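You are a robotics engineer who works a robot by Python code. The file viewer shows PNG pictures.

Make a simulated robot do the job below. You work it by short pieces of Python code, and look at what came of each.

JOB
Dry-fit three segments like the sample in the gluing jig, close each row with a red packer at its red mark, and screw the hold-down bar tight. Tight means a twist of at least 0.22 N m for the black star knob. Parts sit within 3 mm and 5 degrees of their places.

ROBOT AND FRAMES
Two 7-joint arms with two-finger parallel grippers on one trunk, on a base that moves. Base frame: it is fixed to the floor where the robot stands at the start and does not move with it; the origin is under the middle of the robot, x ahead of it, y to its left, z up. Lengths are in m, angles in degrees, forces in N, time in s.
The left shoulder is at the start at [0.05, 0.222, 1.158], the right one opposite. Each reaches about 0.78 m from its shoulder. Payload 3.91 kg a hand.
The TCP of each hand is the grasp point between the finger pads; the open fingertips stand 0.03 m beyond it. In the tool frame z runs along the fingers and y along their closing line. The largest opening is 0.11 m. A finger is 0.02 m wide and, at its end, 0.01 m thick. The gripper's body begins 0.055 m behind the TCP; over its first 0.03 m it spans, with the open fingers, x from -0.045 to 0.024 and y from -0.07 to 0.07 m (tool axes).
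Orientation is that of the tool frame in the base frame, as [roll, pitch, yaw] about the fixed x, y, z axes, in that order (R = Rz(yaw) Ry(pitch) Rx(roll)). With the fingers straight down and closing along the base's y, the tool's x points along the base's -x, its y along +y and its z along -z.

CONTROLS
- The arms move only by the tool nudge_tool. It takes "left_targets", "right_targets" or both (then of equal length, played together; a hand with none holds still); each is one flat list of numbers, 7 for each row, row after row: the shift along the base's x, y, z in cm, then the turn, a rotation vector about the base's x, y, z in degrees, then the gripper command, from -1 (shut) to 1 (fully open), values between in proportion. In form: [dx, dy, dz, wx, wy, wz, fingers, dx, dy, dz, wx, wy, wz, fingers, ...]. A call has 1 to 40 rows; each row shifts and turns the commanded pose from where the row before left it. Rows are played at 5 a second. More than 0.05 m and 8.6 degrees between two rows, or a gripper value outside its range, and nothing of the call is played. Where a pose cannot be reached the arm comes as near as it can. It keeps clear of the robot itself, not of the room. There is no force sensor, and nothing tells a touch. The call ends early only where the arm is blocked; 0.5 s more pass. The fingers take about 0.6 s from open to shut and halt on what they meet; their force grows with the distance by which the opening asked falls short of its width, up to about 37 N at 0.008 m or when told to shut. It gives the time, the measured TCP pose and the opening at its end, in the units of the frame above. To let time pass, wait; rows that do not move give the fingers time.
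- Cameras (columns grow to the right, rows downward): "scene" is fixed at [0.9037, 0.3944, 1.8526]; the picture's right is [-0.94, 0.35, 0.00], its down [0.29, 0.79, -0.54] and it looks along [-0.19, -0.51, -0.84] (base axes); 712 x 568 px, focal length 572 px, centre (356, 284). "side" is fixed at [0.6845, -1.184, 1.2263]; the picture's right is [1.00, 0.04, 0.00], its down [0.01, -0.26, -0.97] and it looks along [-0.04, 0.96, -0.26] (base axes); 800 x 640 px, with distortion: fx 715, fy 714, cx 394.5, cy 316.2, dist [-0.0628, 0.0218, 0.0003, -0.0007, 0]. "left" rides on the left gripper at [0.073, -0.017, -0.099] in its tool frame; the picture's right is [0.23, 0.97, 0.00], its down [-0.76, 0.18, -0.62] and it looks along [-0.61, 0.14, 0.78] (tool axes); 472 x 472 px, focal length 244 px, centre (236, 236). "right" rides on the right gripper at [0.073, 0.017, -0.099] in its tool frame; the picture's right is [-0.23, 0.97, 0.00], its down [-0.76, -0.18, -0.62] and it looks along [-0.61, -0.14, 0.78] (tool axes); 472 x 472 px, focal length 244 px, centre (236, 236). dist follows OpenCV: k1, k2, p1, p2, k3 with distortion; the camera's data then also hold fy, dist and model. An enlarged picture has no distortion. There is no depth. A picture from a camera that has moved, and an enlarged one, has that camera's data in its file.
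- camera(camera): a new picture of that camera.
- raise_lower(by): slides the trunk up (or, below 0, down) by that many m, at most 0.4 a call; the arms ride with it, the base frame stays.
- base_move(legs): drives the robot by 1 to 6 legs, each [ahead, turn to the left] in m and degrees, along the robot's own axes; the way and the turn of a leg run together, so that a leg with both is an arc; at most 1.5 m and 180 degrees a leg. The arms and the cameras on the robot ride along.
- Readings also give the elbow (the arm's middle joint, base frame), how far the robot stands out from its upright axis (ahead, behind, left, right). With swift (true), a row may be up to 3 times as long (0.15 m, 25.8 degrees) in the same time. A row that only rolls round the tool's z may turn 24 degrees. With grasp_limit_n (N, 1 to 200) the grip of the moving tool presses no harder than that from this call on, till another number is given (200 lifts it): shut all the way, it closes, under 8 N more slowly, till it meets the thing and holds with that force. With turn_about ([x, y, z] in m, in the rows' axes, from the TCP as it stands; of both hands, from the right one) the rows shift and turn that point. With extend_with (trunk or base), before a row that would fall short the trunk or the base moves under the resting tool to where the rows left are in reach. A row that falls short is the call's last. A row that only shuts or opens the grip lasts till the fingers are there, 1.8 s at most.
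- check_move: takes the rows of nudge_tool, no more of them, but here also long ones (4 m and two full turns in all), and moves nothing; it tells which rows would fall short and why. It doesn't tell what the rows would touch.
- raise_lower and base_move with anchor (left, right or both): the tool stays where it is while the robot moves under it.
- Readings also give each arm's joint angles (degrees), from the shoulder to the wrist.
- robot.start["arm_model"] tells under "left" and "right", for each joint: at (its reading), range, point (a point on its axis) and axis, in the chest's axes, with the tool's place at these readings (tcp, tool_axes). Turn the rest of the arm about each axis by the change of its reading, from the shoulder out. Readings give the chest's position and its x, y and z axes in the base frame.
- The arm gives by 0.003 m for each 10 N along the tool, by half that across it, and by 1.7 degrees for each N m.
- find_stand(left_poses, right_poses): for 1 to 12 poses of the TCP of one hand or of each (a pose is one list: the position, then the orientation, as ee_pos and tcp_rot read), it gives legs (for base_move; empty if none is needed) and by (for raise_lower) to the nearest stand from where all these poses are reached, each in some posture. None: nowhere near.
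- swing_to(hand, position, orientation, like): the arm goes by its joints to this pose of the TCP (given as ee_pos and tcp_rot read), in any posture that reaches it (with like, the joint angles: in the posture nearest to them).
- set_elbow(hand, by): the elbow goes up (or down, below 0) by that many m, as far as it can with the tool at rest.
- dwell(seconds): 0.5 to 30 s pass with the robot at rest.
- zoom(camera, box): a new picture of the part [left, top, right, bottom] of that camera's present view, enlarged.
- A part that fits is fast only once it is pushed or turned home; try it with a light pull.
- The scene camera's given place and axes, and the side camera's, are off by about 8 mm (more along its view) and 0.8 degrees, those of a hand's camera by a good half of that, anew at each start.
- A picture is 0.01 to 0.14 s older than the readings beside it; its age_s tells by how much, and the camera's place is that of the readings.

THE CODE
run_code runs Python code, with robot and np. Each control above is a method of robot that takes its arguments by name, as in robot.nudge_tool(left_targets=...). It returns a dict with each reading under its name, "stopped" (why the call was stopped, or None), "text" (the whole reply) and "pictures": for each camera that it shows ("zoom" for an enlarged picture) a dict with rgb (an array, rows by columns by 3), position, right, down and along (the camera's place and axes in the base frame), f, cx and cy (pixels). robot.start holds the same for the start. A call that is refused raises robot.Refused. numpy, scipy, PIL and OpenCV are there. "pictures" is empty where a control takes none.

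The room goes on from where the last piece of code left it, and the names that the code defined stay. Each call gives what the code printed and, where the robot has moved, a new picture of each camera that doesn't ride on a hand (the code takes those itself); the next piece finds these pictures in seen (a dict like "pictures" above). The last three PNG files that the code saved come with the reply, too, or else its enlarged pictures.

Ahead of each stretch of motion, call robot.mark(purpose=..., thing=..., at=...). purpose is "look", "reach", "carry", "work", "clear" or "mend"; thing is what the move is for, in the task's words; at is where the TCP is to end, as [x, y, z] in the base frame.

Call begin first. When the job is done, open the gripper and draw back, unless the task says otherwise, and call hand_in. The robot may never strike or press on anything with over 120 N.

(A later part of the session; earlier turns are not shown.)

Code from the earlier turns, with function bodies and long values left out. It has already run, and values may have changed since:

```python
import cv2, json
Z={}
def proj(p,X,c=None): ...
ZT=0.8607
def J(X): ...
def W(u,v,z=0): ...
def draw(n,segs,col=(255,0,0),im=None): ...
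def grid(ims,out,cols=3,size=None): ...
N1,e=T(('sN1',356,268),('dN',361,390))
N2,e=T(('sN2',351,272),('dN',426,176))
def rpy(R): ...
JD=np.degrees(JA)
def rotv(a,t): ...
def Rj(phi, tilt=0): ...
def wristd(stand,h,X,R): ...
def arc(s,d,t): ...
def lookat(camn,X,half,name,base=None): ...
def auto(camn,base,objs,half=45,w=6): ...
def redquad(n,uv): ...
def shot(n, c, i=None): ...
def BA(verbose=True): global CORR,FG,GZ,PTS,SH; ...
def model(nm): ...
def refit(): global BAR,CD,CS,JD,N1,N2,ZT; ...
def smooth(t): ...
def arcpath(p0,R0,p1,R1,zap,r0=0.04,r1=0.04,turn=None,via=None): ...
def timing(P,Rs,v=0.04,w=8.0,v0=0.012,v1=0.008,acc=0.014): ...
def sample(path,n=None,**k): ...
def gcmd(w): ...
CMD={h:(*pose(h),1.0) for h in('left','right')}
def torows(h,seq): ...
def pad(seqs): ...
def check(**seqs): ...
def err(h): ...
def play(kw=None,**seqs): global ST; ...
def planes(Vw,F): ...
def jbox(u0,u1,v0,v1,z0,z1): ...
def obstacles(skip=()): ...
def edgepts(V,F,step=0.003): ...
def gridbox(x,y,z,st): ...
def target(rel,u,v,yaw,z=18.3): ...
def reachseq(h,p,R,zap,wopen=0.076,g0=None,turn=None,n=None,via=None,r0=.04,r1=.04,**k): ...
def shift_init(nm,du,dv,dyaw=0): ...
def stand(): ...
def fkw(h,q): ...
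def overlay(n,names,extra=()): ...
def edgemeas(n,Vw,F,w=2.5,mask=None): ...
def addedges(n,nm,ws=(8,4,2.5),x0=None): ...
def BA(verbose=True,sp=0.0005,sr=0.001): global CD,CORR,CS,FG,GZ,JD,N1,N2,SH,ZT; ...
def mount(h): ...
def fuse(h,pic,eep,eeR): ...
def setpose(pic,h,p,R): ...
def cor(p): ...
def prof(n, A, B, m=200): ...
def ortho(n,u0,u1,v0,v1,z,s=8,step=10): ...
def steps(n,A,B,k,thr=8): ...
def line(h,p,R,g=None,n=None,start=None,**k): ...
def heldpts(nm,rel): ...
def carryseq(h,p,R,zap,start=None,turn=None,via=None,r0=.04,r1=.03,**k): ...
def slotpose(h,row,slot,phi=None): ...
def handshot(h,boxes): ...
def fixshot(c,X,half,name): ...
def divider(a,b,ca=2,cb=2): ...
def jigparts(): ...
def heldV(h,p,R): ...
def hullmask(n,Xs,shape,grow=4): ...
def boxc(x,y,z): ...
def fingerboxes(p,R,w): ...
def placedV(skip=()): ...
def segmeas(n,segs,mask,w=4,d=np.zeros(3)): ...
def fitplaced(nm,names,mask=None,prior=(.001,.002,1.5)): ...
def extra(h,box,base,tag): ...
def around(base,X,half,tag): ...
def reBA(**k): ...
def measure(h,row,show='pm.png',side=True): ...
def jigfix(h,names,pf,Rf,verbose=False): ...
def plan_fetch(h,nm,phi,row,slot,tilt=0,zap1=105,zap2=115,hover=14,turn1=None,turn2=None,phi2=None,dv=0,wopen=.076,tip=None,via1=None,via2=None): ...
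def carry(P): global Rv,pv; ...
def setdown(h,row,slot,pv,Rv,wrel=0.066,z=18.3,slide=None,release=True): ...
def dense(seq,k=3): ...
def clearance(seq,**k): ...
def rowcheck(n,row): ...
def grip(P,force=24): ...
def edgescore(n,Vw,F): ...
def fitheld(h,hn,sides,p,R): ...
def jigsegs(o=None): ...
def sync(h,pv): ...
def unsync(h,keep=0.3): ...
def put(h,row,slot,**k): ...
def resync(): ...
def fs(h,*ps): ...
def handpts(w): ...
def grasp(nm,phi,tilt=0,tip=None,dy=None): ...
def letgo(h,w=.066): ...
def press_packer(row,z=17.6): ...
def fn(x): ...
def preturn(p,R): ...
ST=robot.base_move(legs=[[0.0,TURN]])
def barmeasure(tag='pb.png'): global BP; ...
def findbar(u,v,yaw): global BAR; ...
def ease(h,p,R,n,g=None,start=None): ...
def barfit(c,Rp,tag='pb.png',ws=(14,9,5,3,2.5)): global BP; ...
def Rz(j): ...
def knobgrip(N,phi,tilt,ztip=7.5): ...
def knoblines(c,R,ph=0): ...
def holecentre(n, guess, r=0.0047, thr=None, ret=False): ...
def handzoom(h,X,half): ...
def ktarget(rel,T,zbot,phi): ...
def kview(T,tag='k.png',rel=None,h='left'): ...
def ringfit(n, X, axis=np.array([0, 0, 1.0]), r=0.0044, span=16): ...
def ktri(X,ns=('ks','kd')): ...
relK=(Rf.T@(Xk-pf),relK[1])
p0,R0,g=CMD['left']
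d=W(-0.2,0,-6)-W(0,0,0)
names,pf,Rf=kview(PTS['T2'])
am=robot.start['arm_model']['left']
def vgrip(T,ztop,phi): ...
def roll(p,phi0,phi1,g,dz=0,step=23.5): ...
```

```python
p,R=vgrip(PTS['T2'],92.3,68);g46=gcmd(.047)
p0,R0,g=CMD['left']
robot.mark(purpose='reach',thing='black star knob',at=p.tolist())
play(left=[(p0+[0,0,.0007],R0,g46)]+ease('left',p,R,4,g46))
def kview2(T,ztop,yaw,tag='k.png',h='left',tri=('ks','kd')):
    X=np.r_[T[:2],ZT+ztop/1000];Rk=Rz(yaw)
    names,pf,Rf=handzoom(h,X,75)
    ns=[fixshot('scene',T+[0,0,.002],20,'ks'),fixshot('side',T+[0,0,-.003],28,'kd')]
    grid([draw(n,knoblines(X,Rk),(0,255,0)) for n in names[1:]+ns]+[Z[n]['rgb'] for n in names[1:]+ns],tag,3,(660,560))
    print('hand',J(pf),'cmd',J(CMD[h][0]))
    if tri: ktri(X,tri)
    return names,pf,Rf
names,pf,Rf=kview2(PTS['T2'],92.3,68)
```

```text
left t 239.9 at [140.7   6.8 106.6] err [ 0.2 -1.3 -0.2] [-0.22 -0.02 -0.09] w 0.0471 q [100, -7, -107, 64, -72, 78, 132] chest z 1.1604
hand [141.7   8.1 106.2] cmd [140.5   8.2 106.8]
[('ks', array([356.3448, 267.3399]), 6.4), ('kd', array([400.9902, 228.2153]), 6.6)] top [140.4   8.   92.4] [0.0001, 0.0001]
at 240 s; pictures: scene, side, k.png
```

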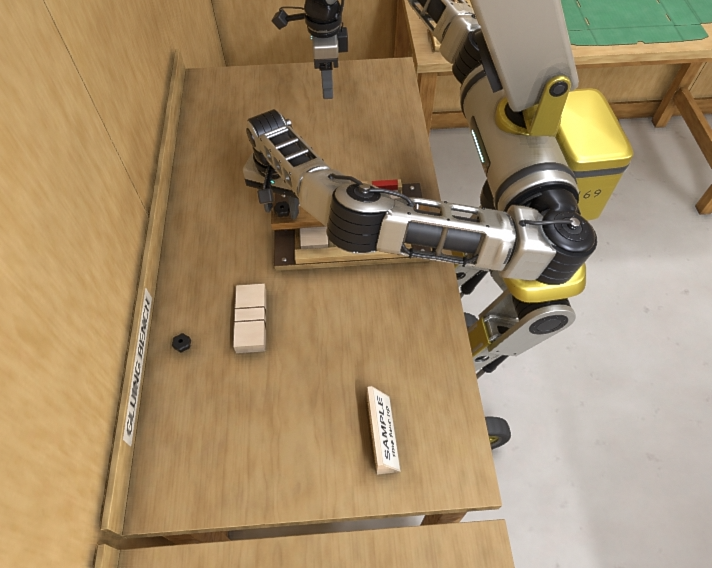

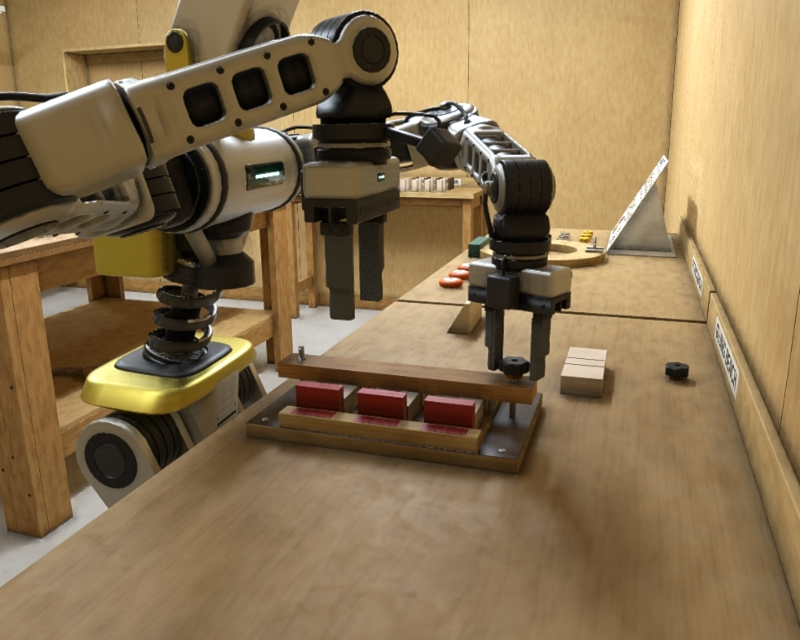

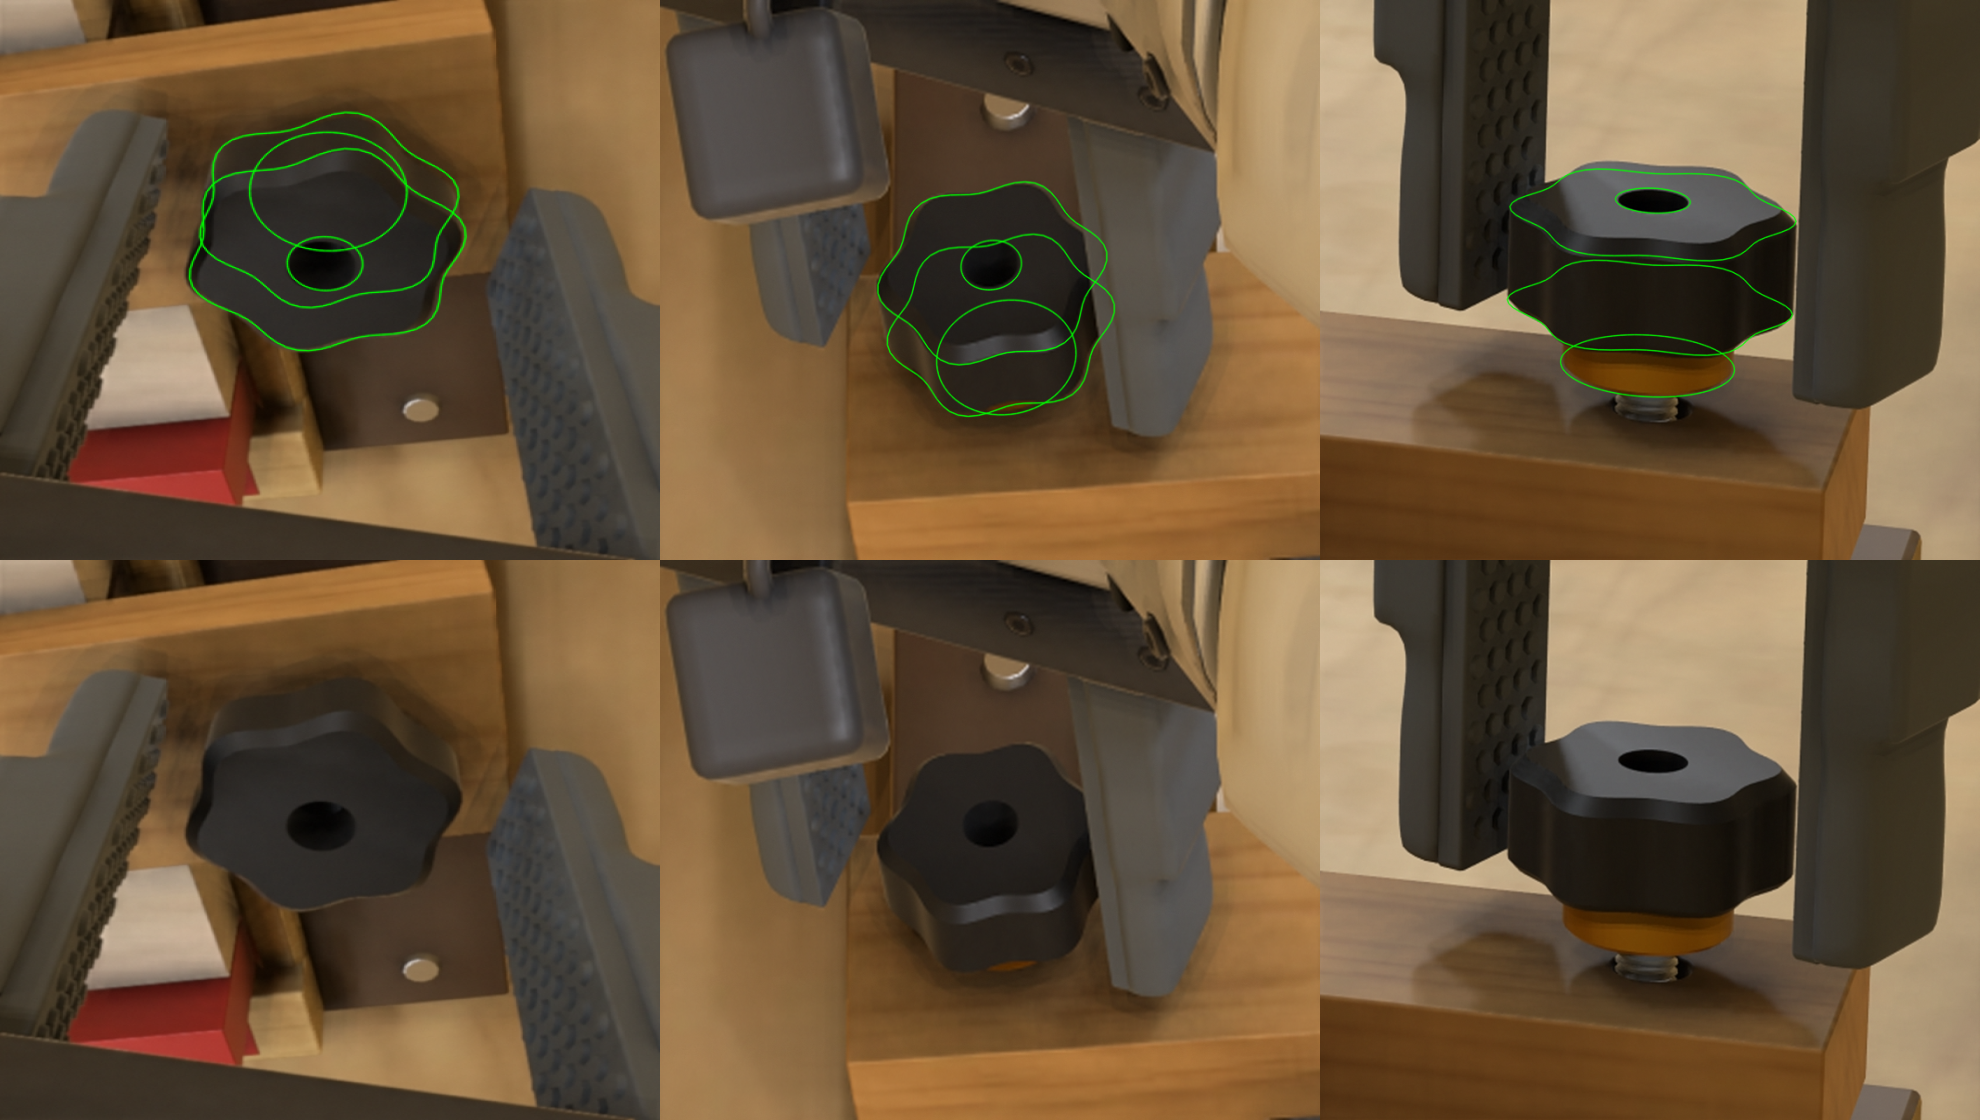

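```python
p0,R0,g=CMD['left']
p=p0+W(-1.0,0.2,0)-W(0,0,0)
robot.mark(purpose='work',thing='black star knob',at=(p-[0,0,.002]).tolist())
play(left=[(p,R0,g),(p,R0,-1)]+roll(p,68,-232,-1,-2.0))
names,pf,Rf=kview2(PTS['T2'],91,68)
```

```text
left t 243.8 at [137.8   8.4 106.3] err [-1.7  0.   1.5] [ 0.06 -0.08 -0.29] w 0.035 q [92, -6, -95, 64, -86, 87, -166] chest z 1.1604
hand [138.7   9.2 106. ] cmd [139.5   8.4 104.8]
[('ks', array([357.8702, 272.2058]), 5.5), ('kd', array([400.5742, 237.9557]), 6.6)] top [140.4   8.1  91.3] [0.0001, 0.0001]
at 244 s; pictures: scene, side, k.png
```

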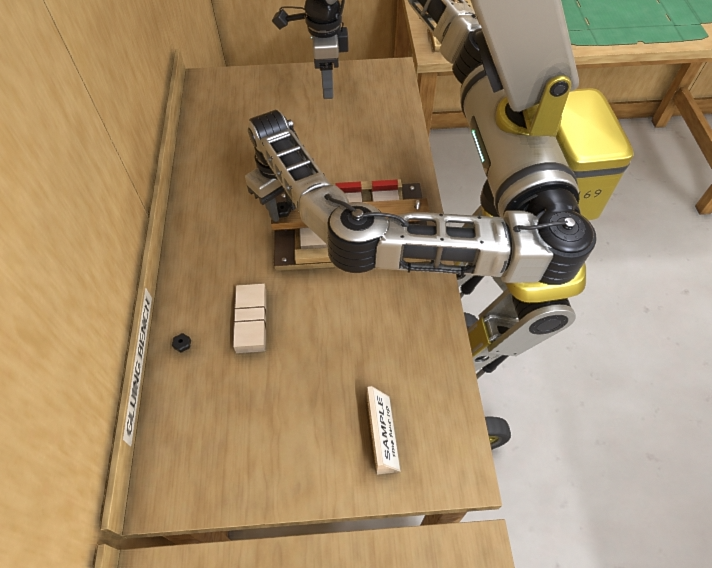

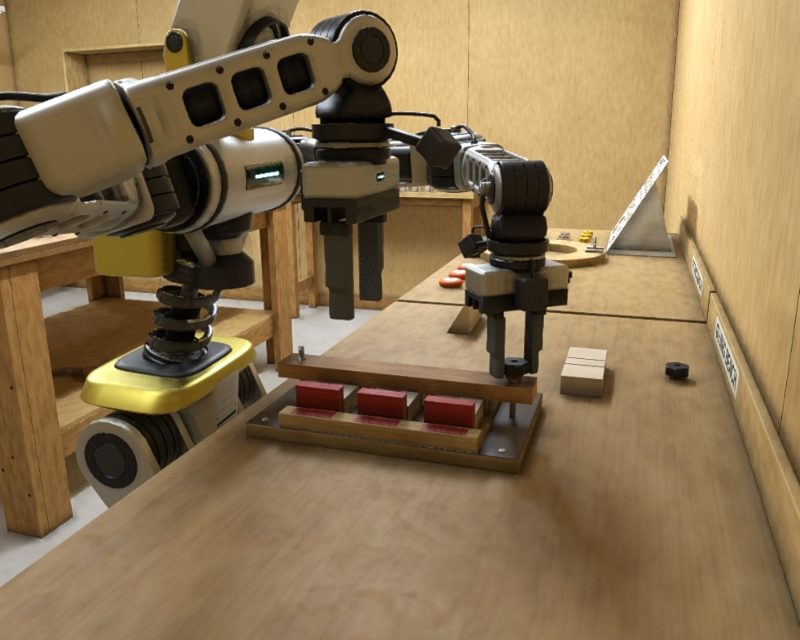

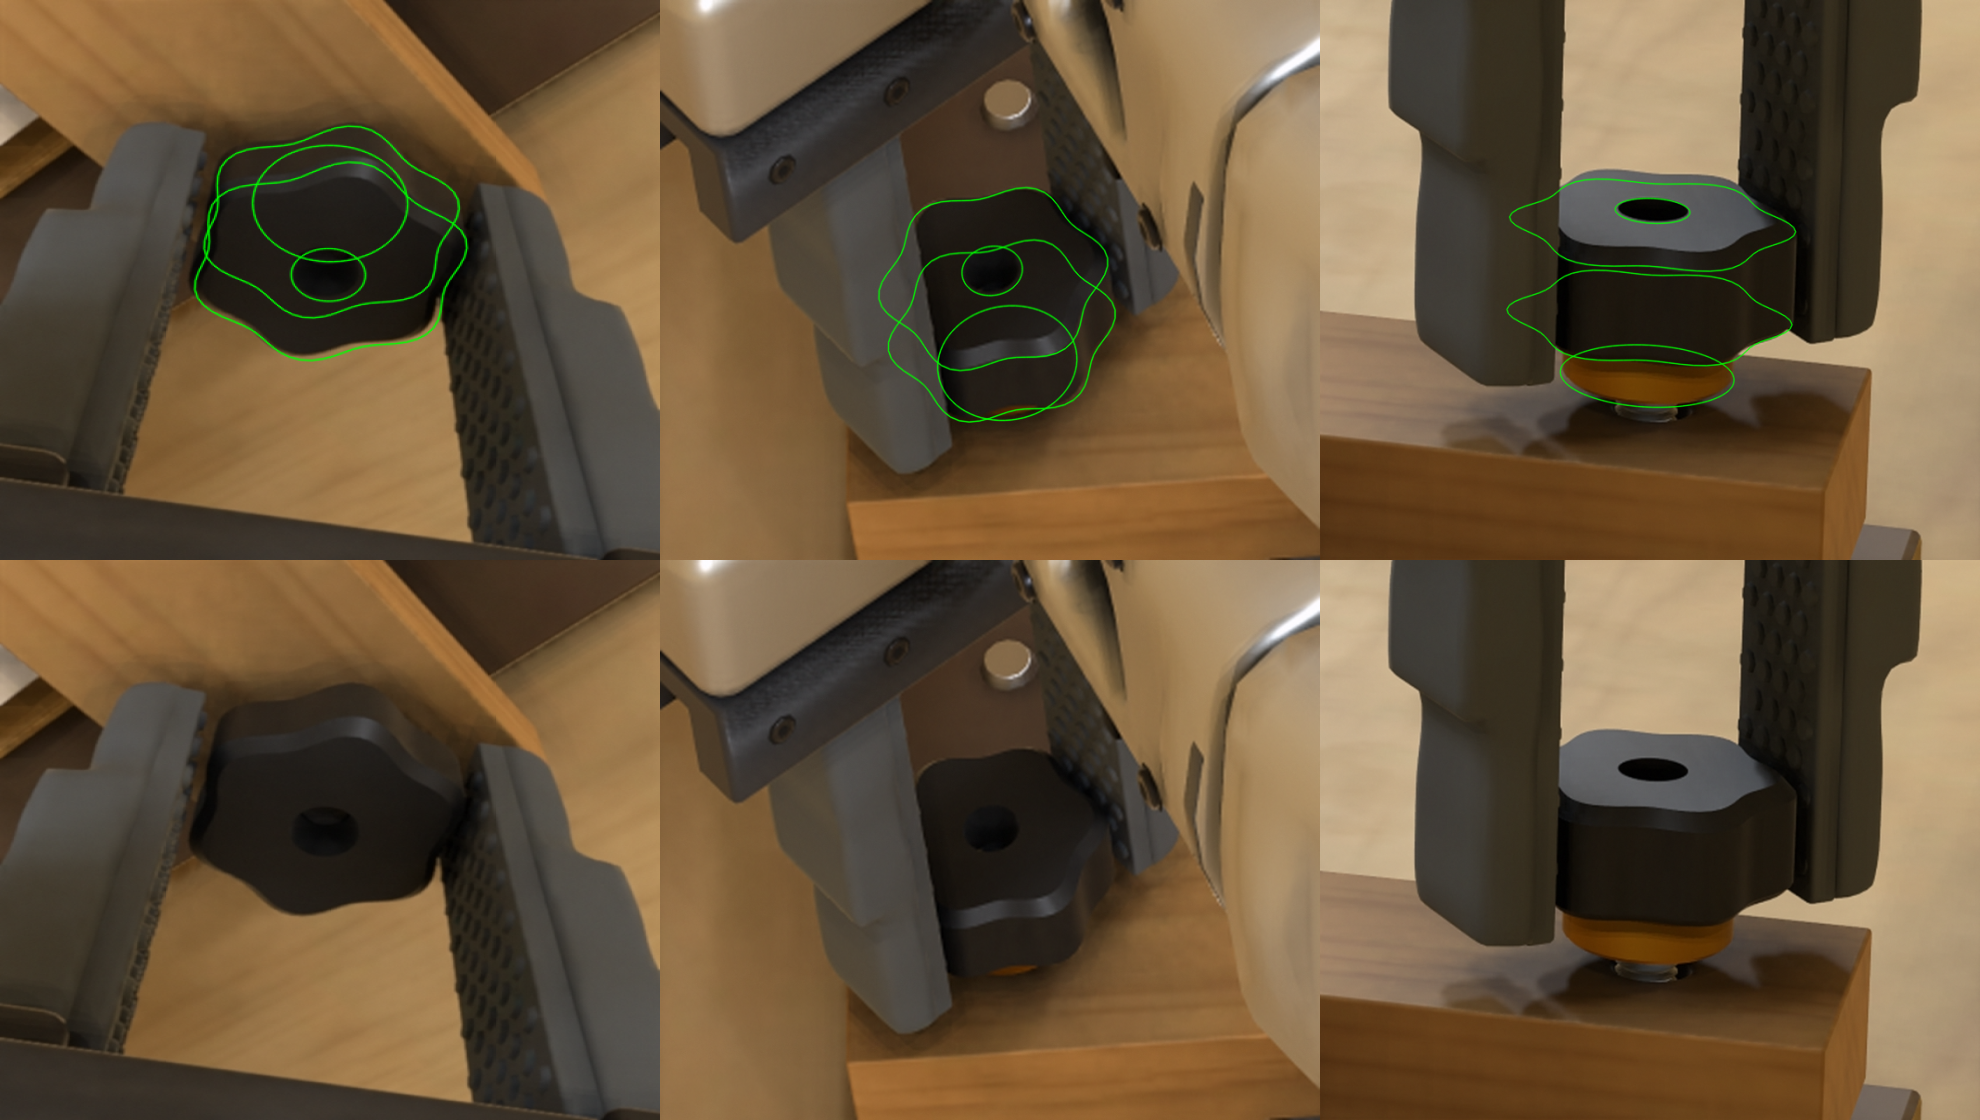

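```python
def stroke(p,phi0,phi1,phi2,dz,wopen=.046):
    # open at phi0, wind back to phi1, shut, turn clockwise to phi2
    go=gcmd(wopen)
    return [(CMD['left'][0],Rj(phi0,0),go)]+roll(p,phi0,phi1,go)+[(p,Rj(phi1,0),-1)]+roll(p,phi1,phi2,-1,dz)
def ktop(T,z):
    fixshot('side',T+[0,0,-.003],28,'kd');X=np.r_[T[:2],ZT+z/1000];c,s=ringfit('kd',X,span=12)
    C=cor('kd');zs=np.linspace(z-3,z+3,61);q=proj(C,np.array([np.r_[T[:2],ZT+k/1000] for k in zs]))
    return float(np.interp(-(c[1]+.5),-q[:,1],zs)),s
print(ktop(PTS['T2'],91.3))
zt=91.3;pxy=CMD['left'][0][:2].copy()+(W(0.4,0,0)-W(0,0,0))[:2]
for i in range(3):
    p=np.r_[pxy,ZT+(zt+14.3)/1000]
    robot.mark(purpose='work',thing='black star knob',at=(p-[0,0,.0012]).tolist())
    play(left=stroke(p,-232,68,-232,-1.2))
    zt,s_=ktop(PTS['T2'],zt-1.05);print('knob top',zt,s_)
names,pf,Rf=kview2(PTS['T2'],zt,68)
```

```text
(91.29999999999997, 6.6)
left t 250.9 at [137.6   8.7 105.8] err [-2.3  0.3  1.4] [ 0.1   0.2  -0.19] w 0.035 q [92, -6, -94, 64, -86, 87, -166] chest z 1.16
knob top 90.24999999999997 6.6
left t 258.2 at [137.8   8.6 102.8] err [-2.1  0.2 -0.5] [ 0.22  0.04 -0.19] w 0.035 q [92, -6, -94, 64, -86, 87, -166] chest z 1.1595
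knob top 89.19999999999995 6.6
left t 265.7 at [139.1   7.4 101.1] err [-0.8 -1.  -1.2] [-0.1  -0.2  -0.29] w 0.035 q [92, -6, -95, 64, -86, 86, -166] chest z 1.1594
knob top 88.1499999999999 6.6
hand [139.1   8.2 101.1] cmd [139.9   8.4 102.3]
[('ks', array([360.6116, 291.0275]), 3.4), ('kd', array([399.6632, 266.1616]), 6.6)] top [140.3   8.7  87.9] [0.0001, 0.0001]
at 266 s; pictures: scene, side, k.png
```

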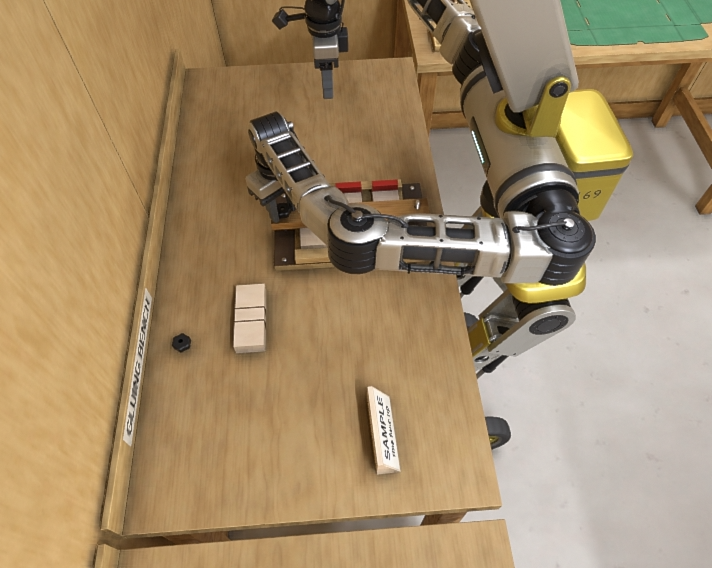

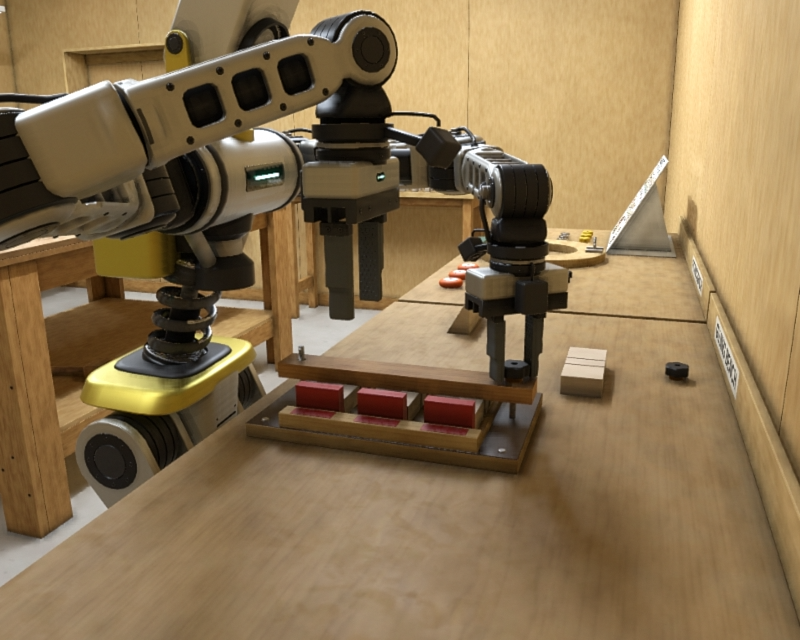

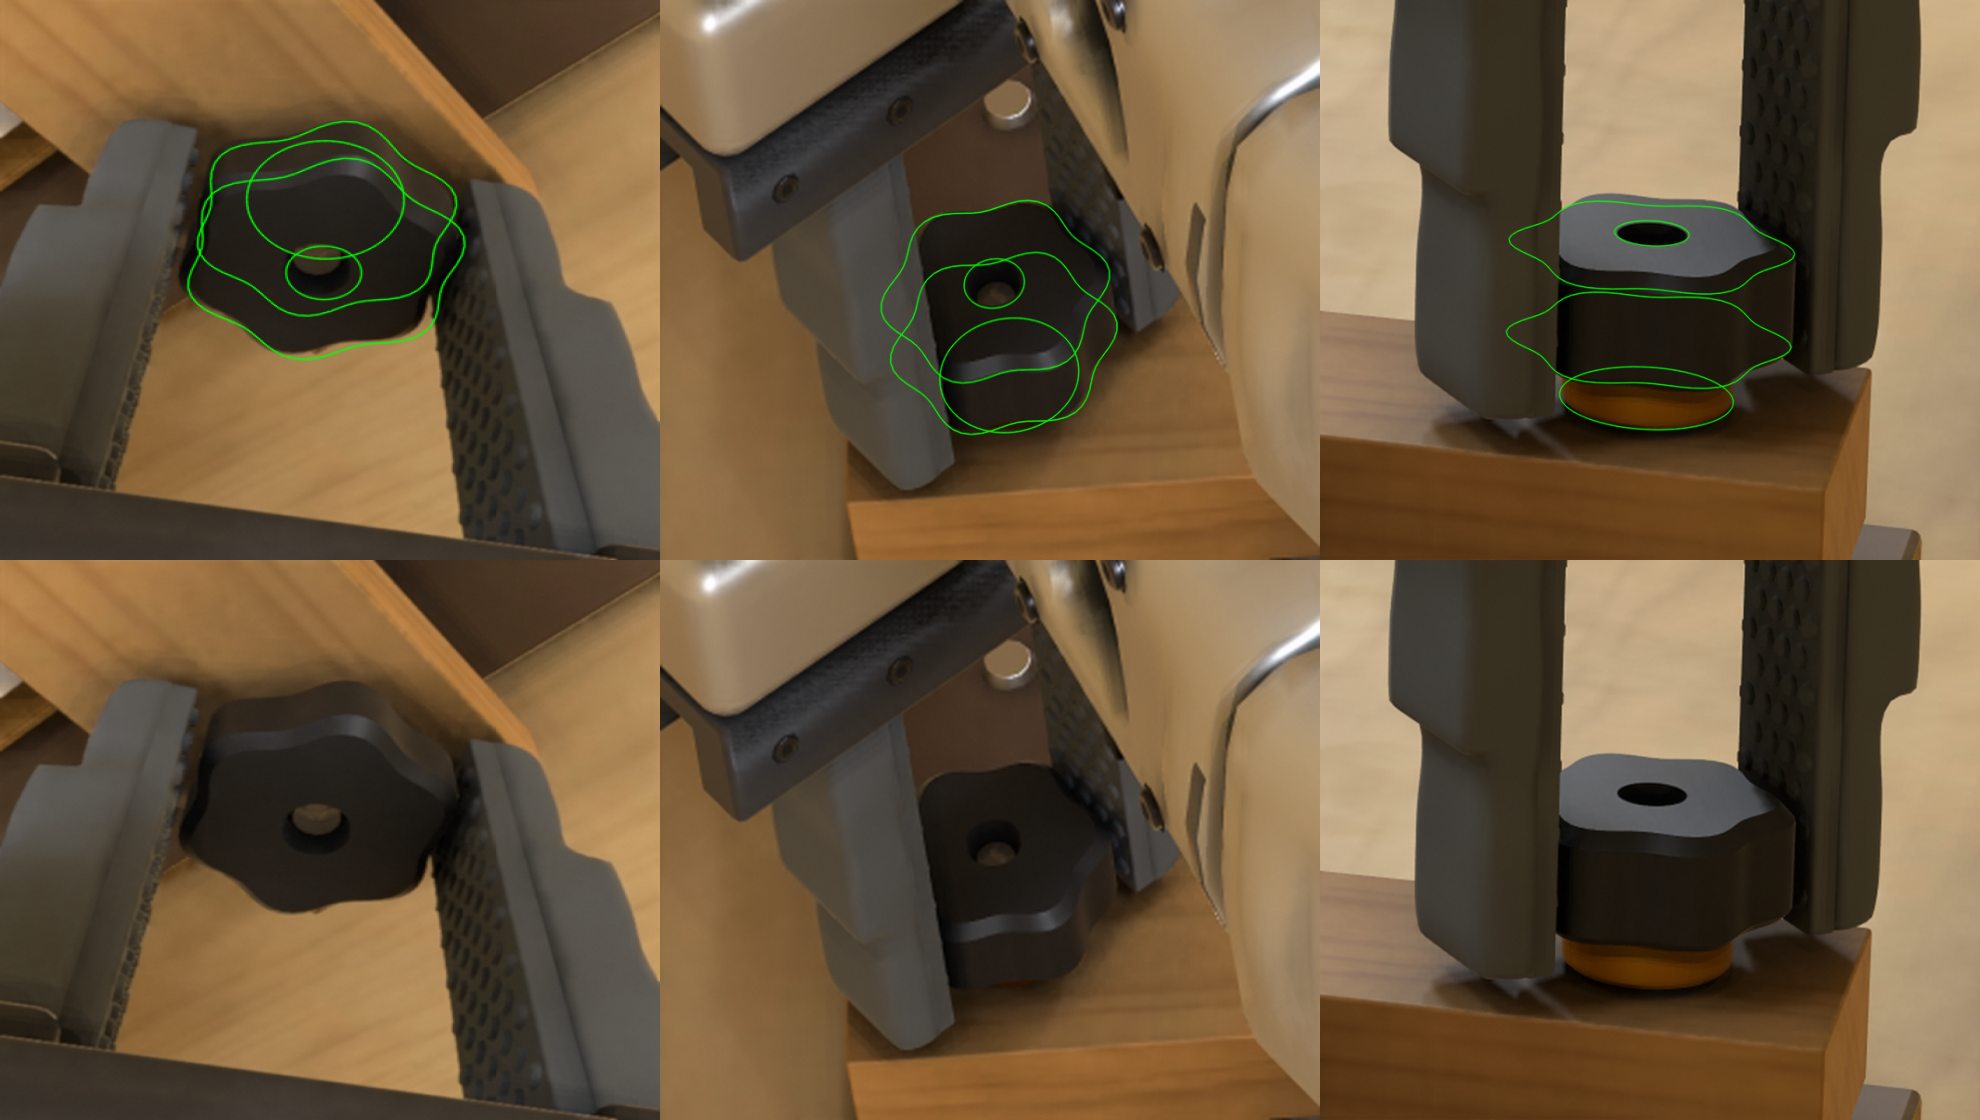

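```python
Rg=rotv([0,0,1],np.radians(JD+.1))
barfit(W(1,8,46.2),Rg,ws=(5,3,2.5))
p=np.r_[pxy,ZT+(zt+14.6)/1000]
robot.mark(purpose='work',thing='black star knob',at=(p-[0,0,.0008]).tolist())
play(left=stroke(p,-232,68,-132,-0.7))
zt,s_=ktop(PTS['T2'],zt-.7);print('knob top',zt,s_)
barfit(W(1,8,46.2),Rg,ws=(5,3,2.5))
```

```text
fit 0.49 830 centre [ 0.9  7.8 46.2]
holes (underside) [array([141.1,   7.9,  46.2]), array([-139.4,    7.6,   46.1])] top [array([141.1,   8. ,  66.2]), array([-139.4,    7.7,   66.1])] studs [140.5   8.2  84.3] [-140.3    7.9   83.8] roll 0.26
left t 272.4 at [137.8   7.2  99.8] err [-2.1 -1.2 -2.2] [-0.2  -0.22 -0.49] w 0.035 q [93, -6, -97, 64, -84, 85, -66] chest z 1.1575
knob top 87.33898288944133 5.4
fit 0.44 826 centre [ 0.9  7.7 46.2]
holes (underside) [array([141.1,   7.7,  46.2]), array([-139.4,    7.7,   46.1])] top [array([141.1,   7.8,  66.2]), array([-139.4,    7.8,   66.1])] studs [140.5   8.2  84.3] [-140.3    7.9   83.8] roll 0.21
at 272 s; pictures: scene, side, pb.png
```

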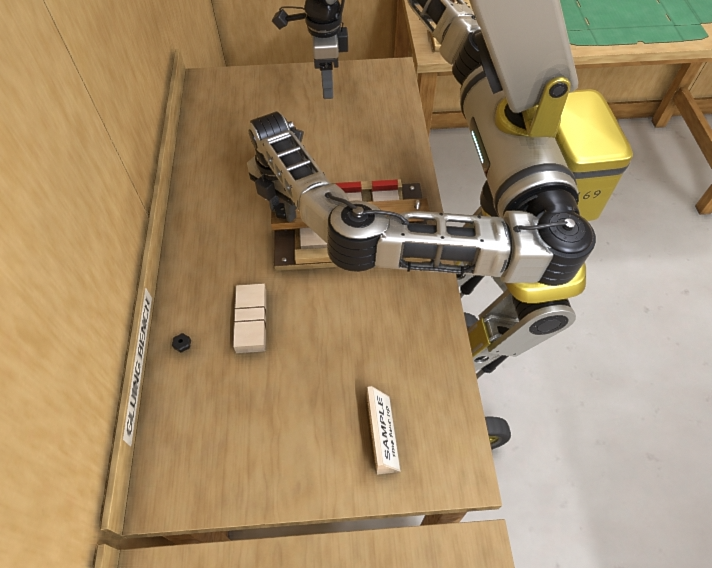

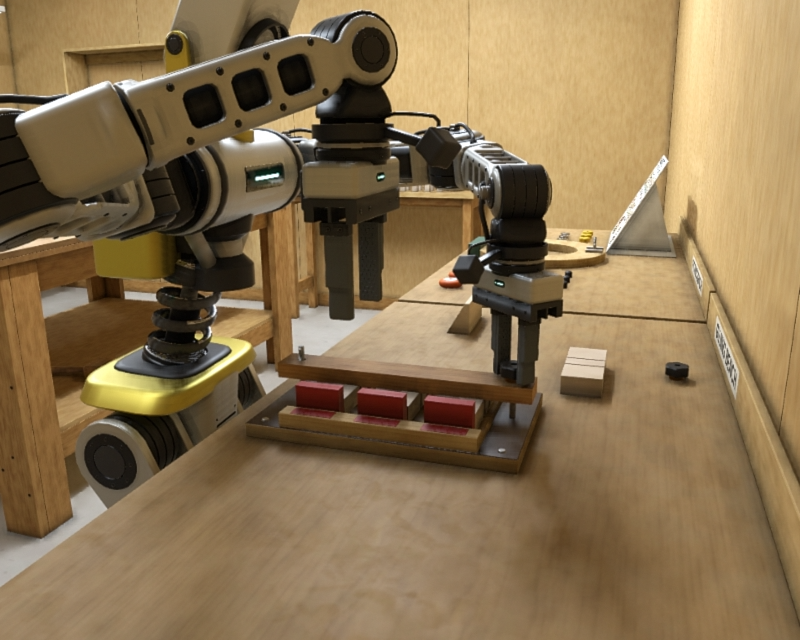

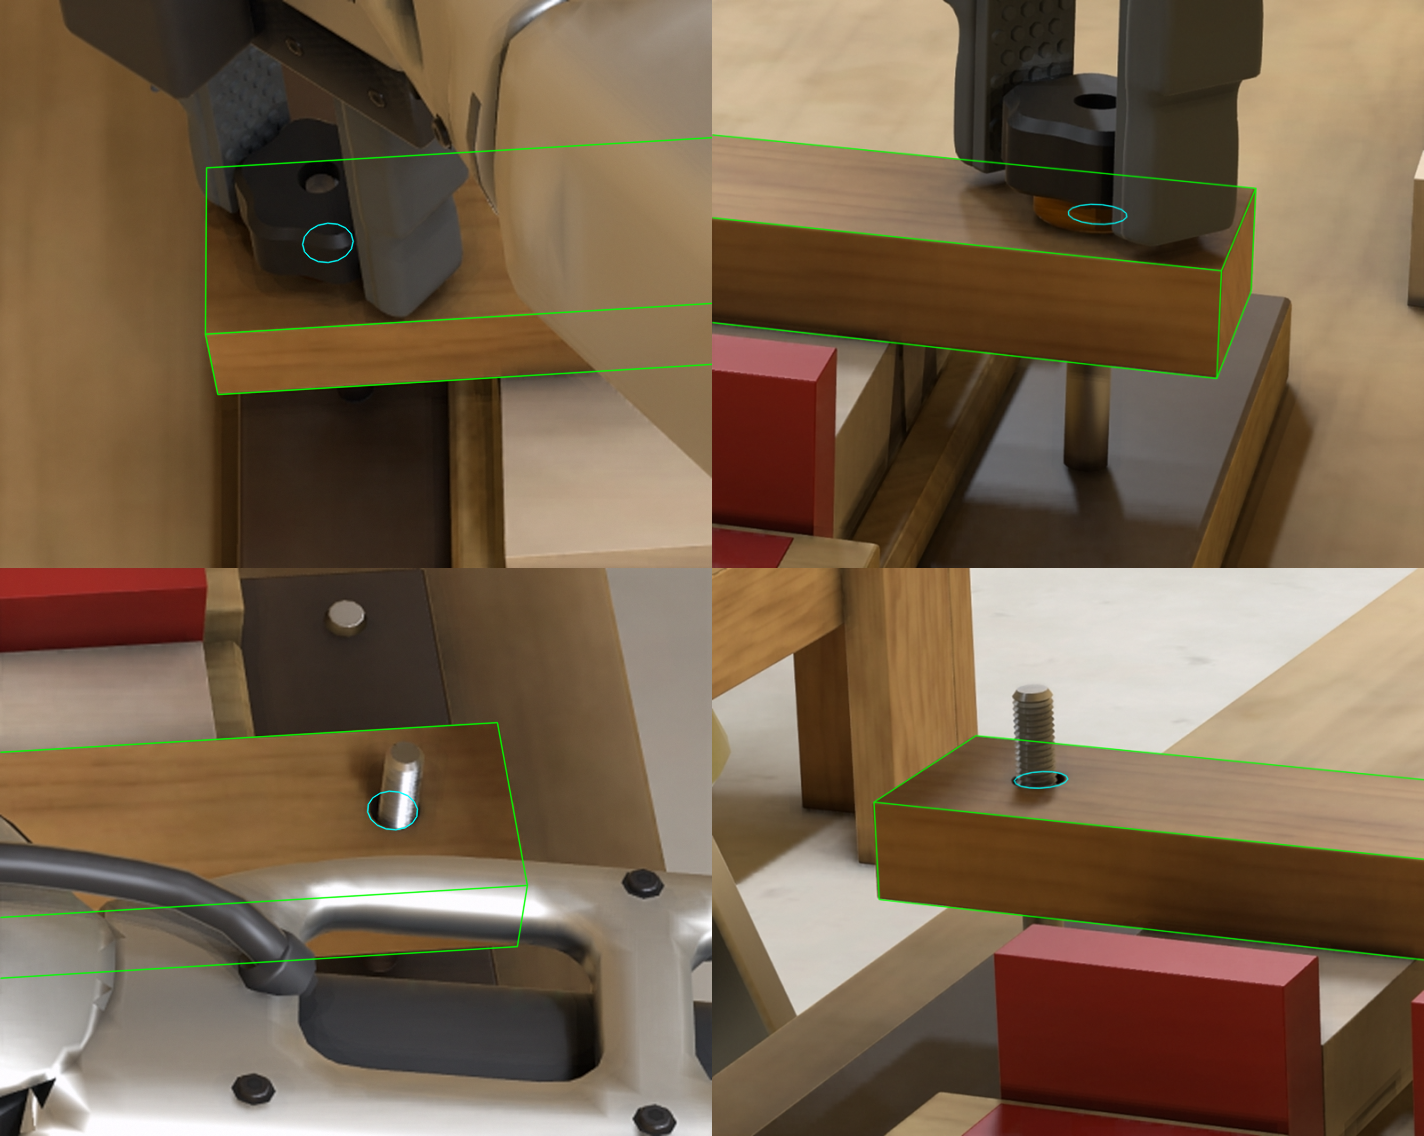

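```python
def kyaw(h,names,X,pf,Rf):
    # direction of the lobes relative to the hand, from the hand camera (chamfer/outline contrast)
    from scipy.ndimage import map_coordinates
    n=names[1];C=cor(n);im=cv2.GaussianBlur(Z[n]['rgb'].astype(np.float32).mean(2),(0,0),1.0)
    a=np.radians(np.r_[np.arange(130,231,2)]);best=[]
    e1=Rf[:,0].copy();e1[2]=0;e1/=np.linalg.norm(e1);e2=np.cross([0,0,1],e1)
    for y in np.arange(-30,30,.5):
      for dx in np.arange(-.002,.0021,.0004):
        for dy in np.arange(-.002,.0021,.0004):
            r=.0165+.00125*np.cos(6*(a-np.radians(y)));D=np.outer(np.cos(a),e1)+np.outer(np.sin(a),e2);c=X+[0,0,-.0012]+dx*e1+dy*e2
            o=proj(C,c+D*(r+.0005)[:,None])-.5;i=proj(C,c+D*(r-.0005)[:,None])-.5
            d=map_coordinates(im,[o[:,1],o[:,0]],order=1)-map_coordinates(im,[i[:,1],i[:,0]],order=1)
            best.append((d.mean(),y,dx,dy))
    b=max(best);return np.round([b[0],b[1],b[2]*1000,b[3]*1000],1)
def twist(T,zt,h='left'):
    X=np.r_[T[:2],ZT+zt/1000];names,pf,Rf=handzoom(h,X,75);return kyaw(h,names,X,pf,Rf),names
r,n0=twist(PTS['T2'],87.3);print(r)
p=CMD['left'][0]
play(left=roll(p,-132,-168,-1,0.3,step=18))
r,n1=twist(PTS['T2'],87.2);print(r)
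zt,s_=ktop(PTS['T2'],87.2);print('knob top',zt,s_)
barfit(W(1,8,46.2),Rg,ws=(5,3,2.5))
grid([Z[n0[1]]['rgb'],Z[n1[1]]['rgb'],Z['kd']['rgb']],'k.png',3)
```

```text
[56.1 -3.5  2.  -0.8]
left t 273.1 at [137.7   7.6  99.7] err [-2.2 -0.7 -2.6] [-0.22  0.06 -0.19] w 0.035 q [93, -6, -96, 64, -85, 86, -102] chest z 1.1575
[78.6 -4.   2.  -0.4]
knob top 87.75505520420906 3.8
fit 0.46 849 centre [ 0.8  7.8 46.2]
holes (underside) [array([141.1,   7.8,  46.1]), array([-139.4,    7.7,   46.2])] top [array([141.1,   7.9,  66.1]), array([-139.4,    7.8,   66.2])] studs [140.5   8.2  84.3] [-140.3    7.9   83.8] roll 0.21
at 273 s; pictures: scene, side, pb.png
```

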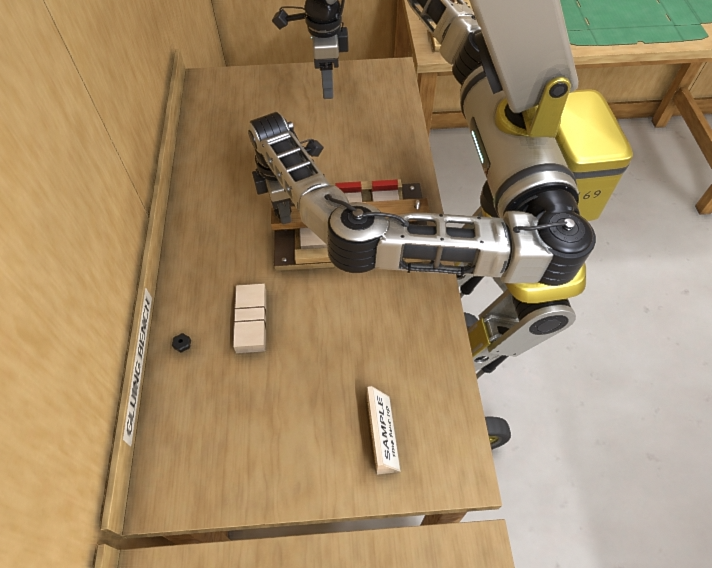

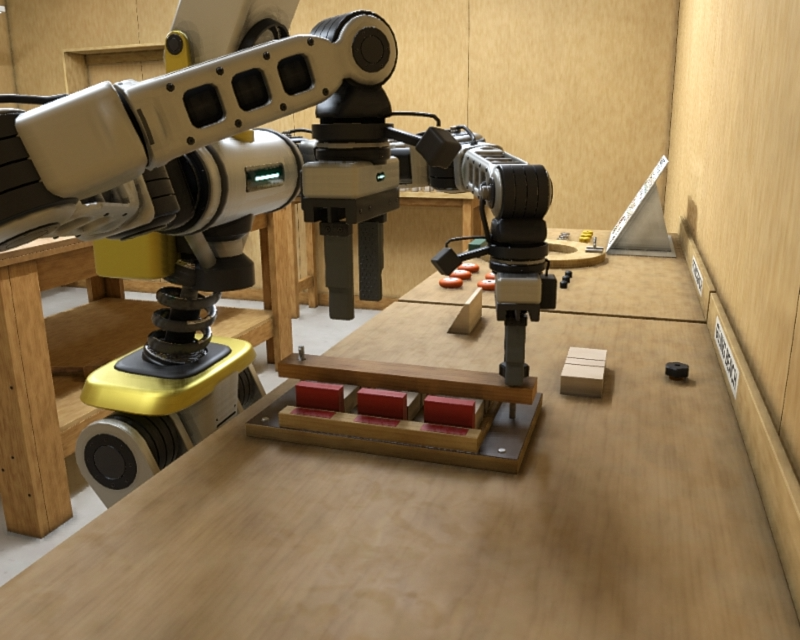

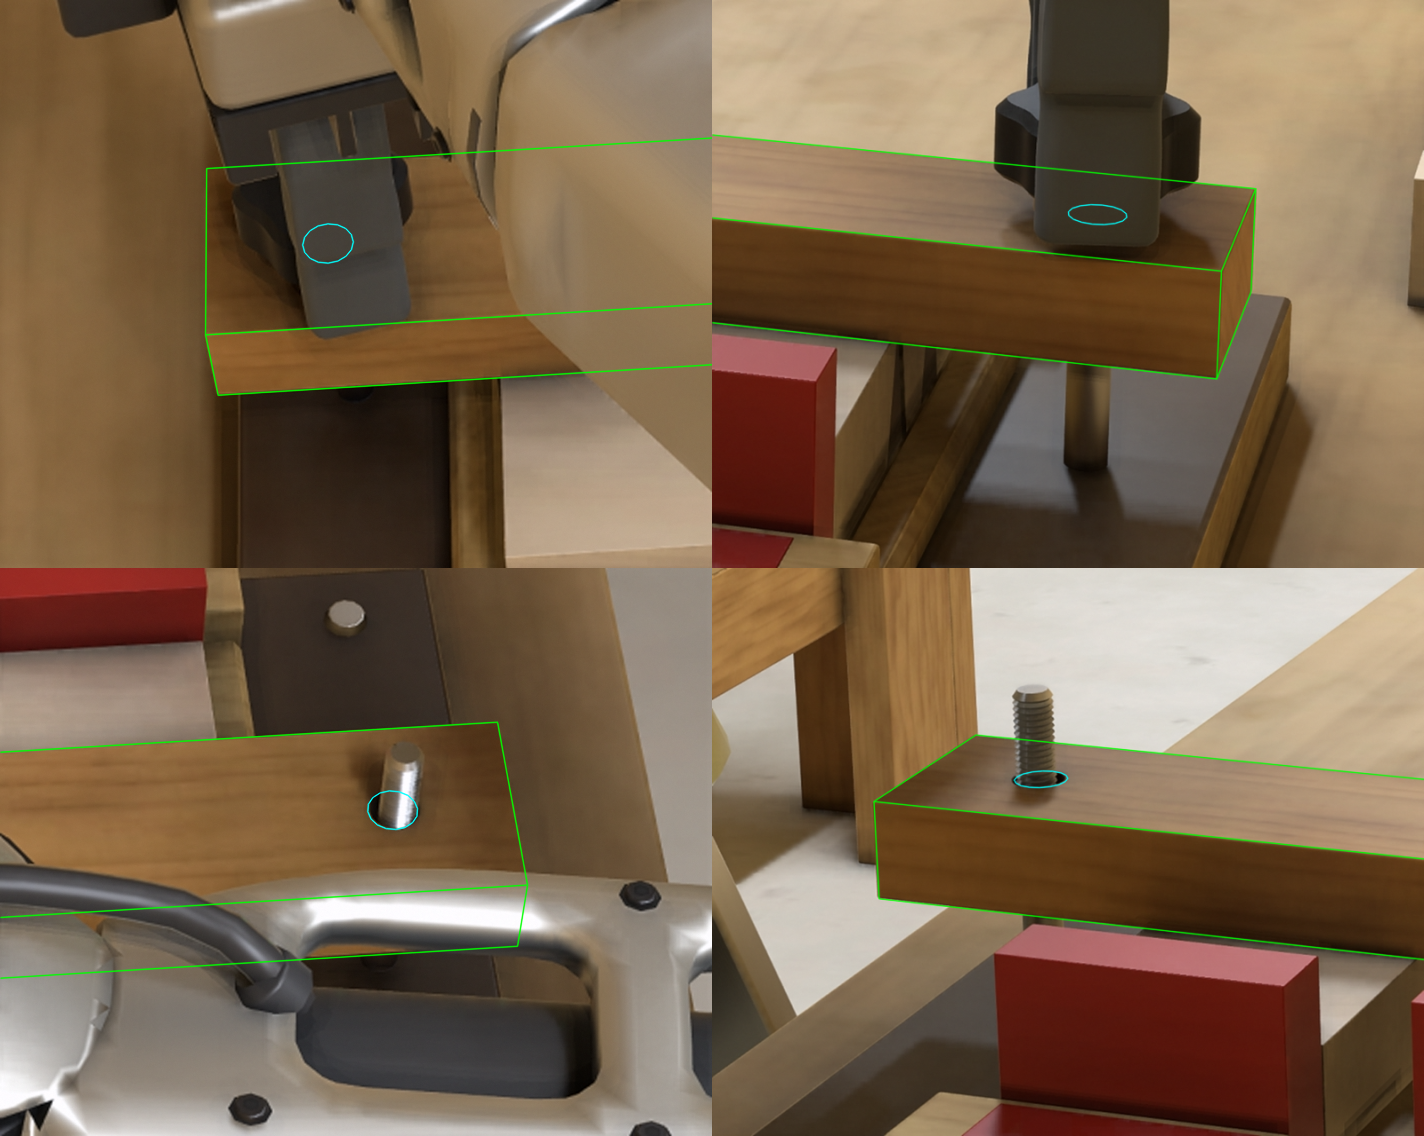

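```python
KF=np.r_[PTS['T2'][:2],ZT+.0872]
N1_old=N1.copy();N1=KF.copy()
pK,RK=knobgrip(N2,-33,22,7.5)
p0,R0,g=CMD['left'];g56=gcmd(.056)
CMDsave=CMD['left'];CMD['left']=(p0,R0,g56)
sl=reachseq('left',pK+[0,0,.030],RK,140,.056,r0=.03)
CMD['left']=CMDsave
for a,b,c in sl: print(np.round(J(a),1),np.round(rpy(b)))
print(clearance(sl,top=5));print(check(left=[(p0,R0,g56)]+sl+ease('left',pK,RK,3,start=sl[-1])))
```

```text
[141.2  10.2 120.4] [-180.   -0.  177.]
[151.8  24.3 134.6] [-180.   -1. -176.]
[162.9  39.2 138.8] [-180.   -3. -168.]
[174.1  54.  140. ] [-180.   -4. -160.]
[185.2  68.9 140. ] [-180.   -5. -153.]
[196.3  83.7 140. ] [-180.   -6. -145.]
[207.5  98.6 140. ] [-180.   -8. -137.]
[218.6 113.5 140. ] [-180.   -9. -129.]
[229.7 128.3 140. ] [-180.  -10. -122.]
[240.9 143.2 140. ] [-180.  -11. -114.]
[252.  158.1 140. ] [-180.  -13. -106.]
[263.1 172.9 140. ] [-180.  -14.  -99.]
[274.3 187.8 140. ] [-180.  -15.  -91.]
[285.4 202.6 140. ] [-180.  -16.  -83.]
[296.5 217.5 139.6] [-180.  -18.  -76.]
[307.7 232.4 137.6] [-180.  -19.  -68.]
[318.8 247.2 133.1] [-180.  -20.  -60.]
[329.9 262.1 122. ] [-180.  -21.  -53.]
[335.1 269.   96.9] [180. -22. -49.]
[335.1 269.   77.1] [180. -22. -49.]
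[335.1 269.   65.3] [180. -22. -49.]
[('hand', 'N1', 6.7, '1/61'), ('hand', 'N2', 12.8, '61/61'), ('hand', 'wall', 14.3, '55/61'), ('hand', 'T2', 14.6, '2/61'), ('hand', 'bar', 24.2, '1/61')]
every row is in reach
at 273 s; pictures: scene, side
```

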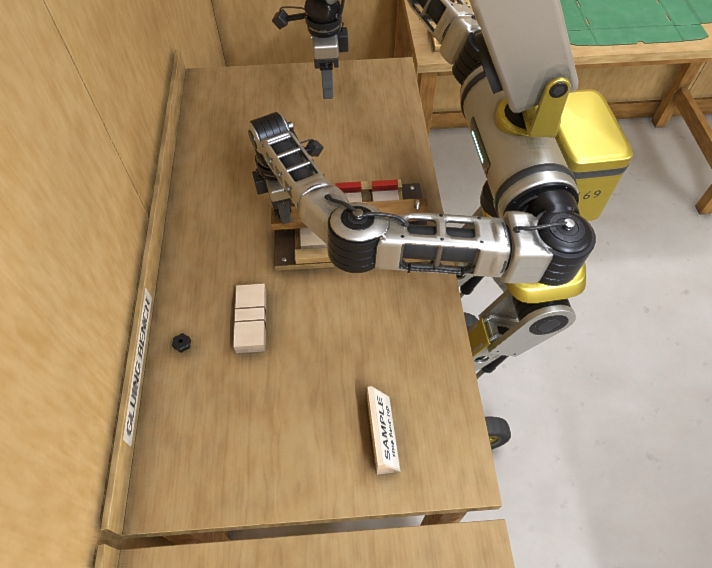

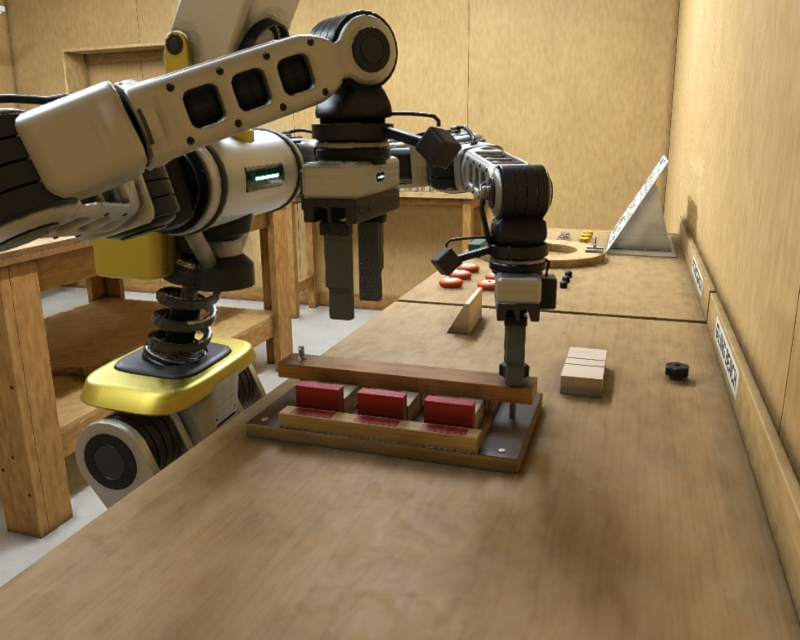

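```python
robot.mark(purpose='clear',thing='black star knob',at=p0.tolist())
play(left=[(p0,R0,g56)])
robot.mark(purpose='reach',thing='second black star knob',at=pK.tolist())
play(left=sl)
names,pf,Rf=handzoom('left',N2-[0,0,.005],70)
ns=[fixshot('side',N2+[0,0,.01],40,'k1d'),fixshot('side',KF-[0,0,.01],28,'kf')]
grid([draw(n,knoblines(N2,Rz(-33)),(0,255,0)) for n in names+ns],'k.png',2)
print(J(pf))
```

```text
left t 273.8 at [139.7   8.8 100.8] err [-0.2  0.4 -1.5] [-0.1  -0.02  0.01] w 0.056 q [93, -6, -96, 64, -85, 86, -102] chest z 1.1575
left t 278.5 at [334.8 268.8  61.3] err [-0.3 -0.3 -4. ] [0.05 0.08 0.01] w 0.056 q [85, 15, -94, 35, -82, 62, -18] chest z 1.1612
[335.5 268.5  61.5]
at 278 s; pictures: scene, side, k.png
```

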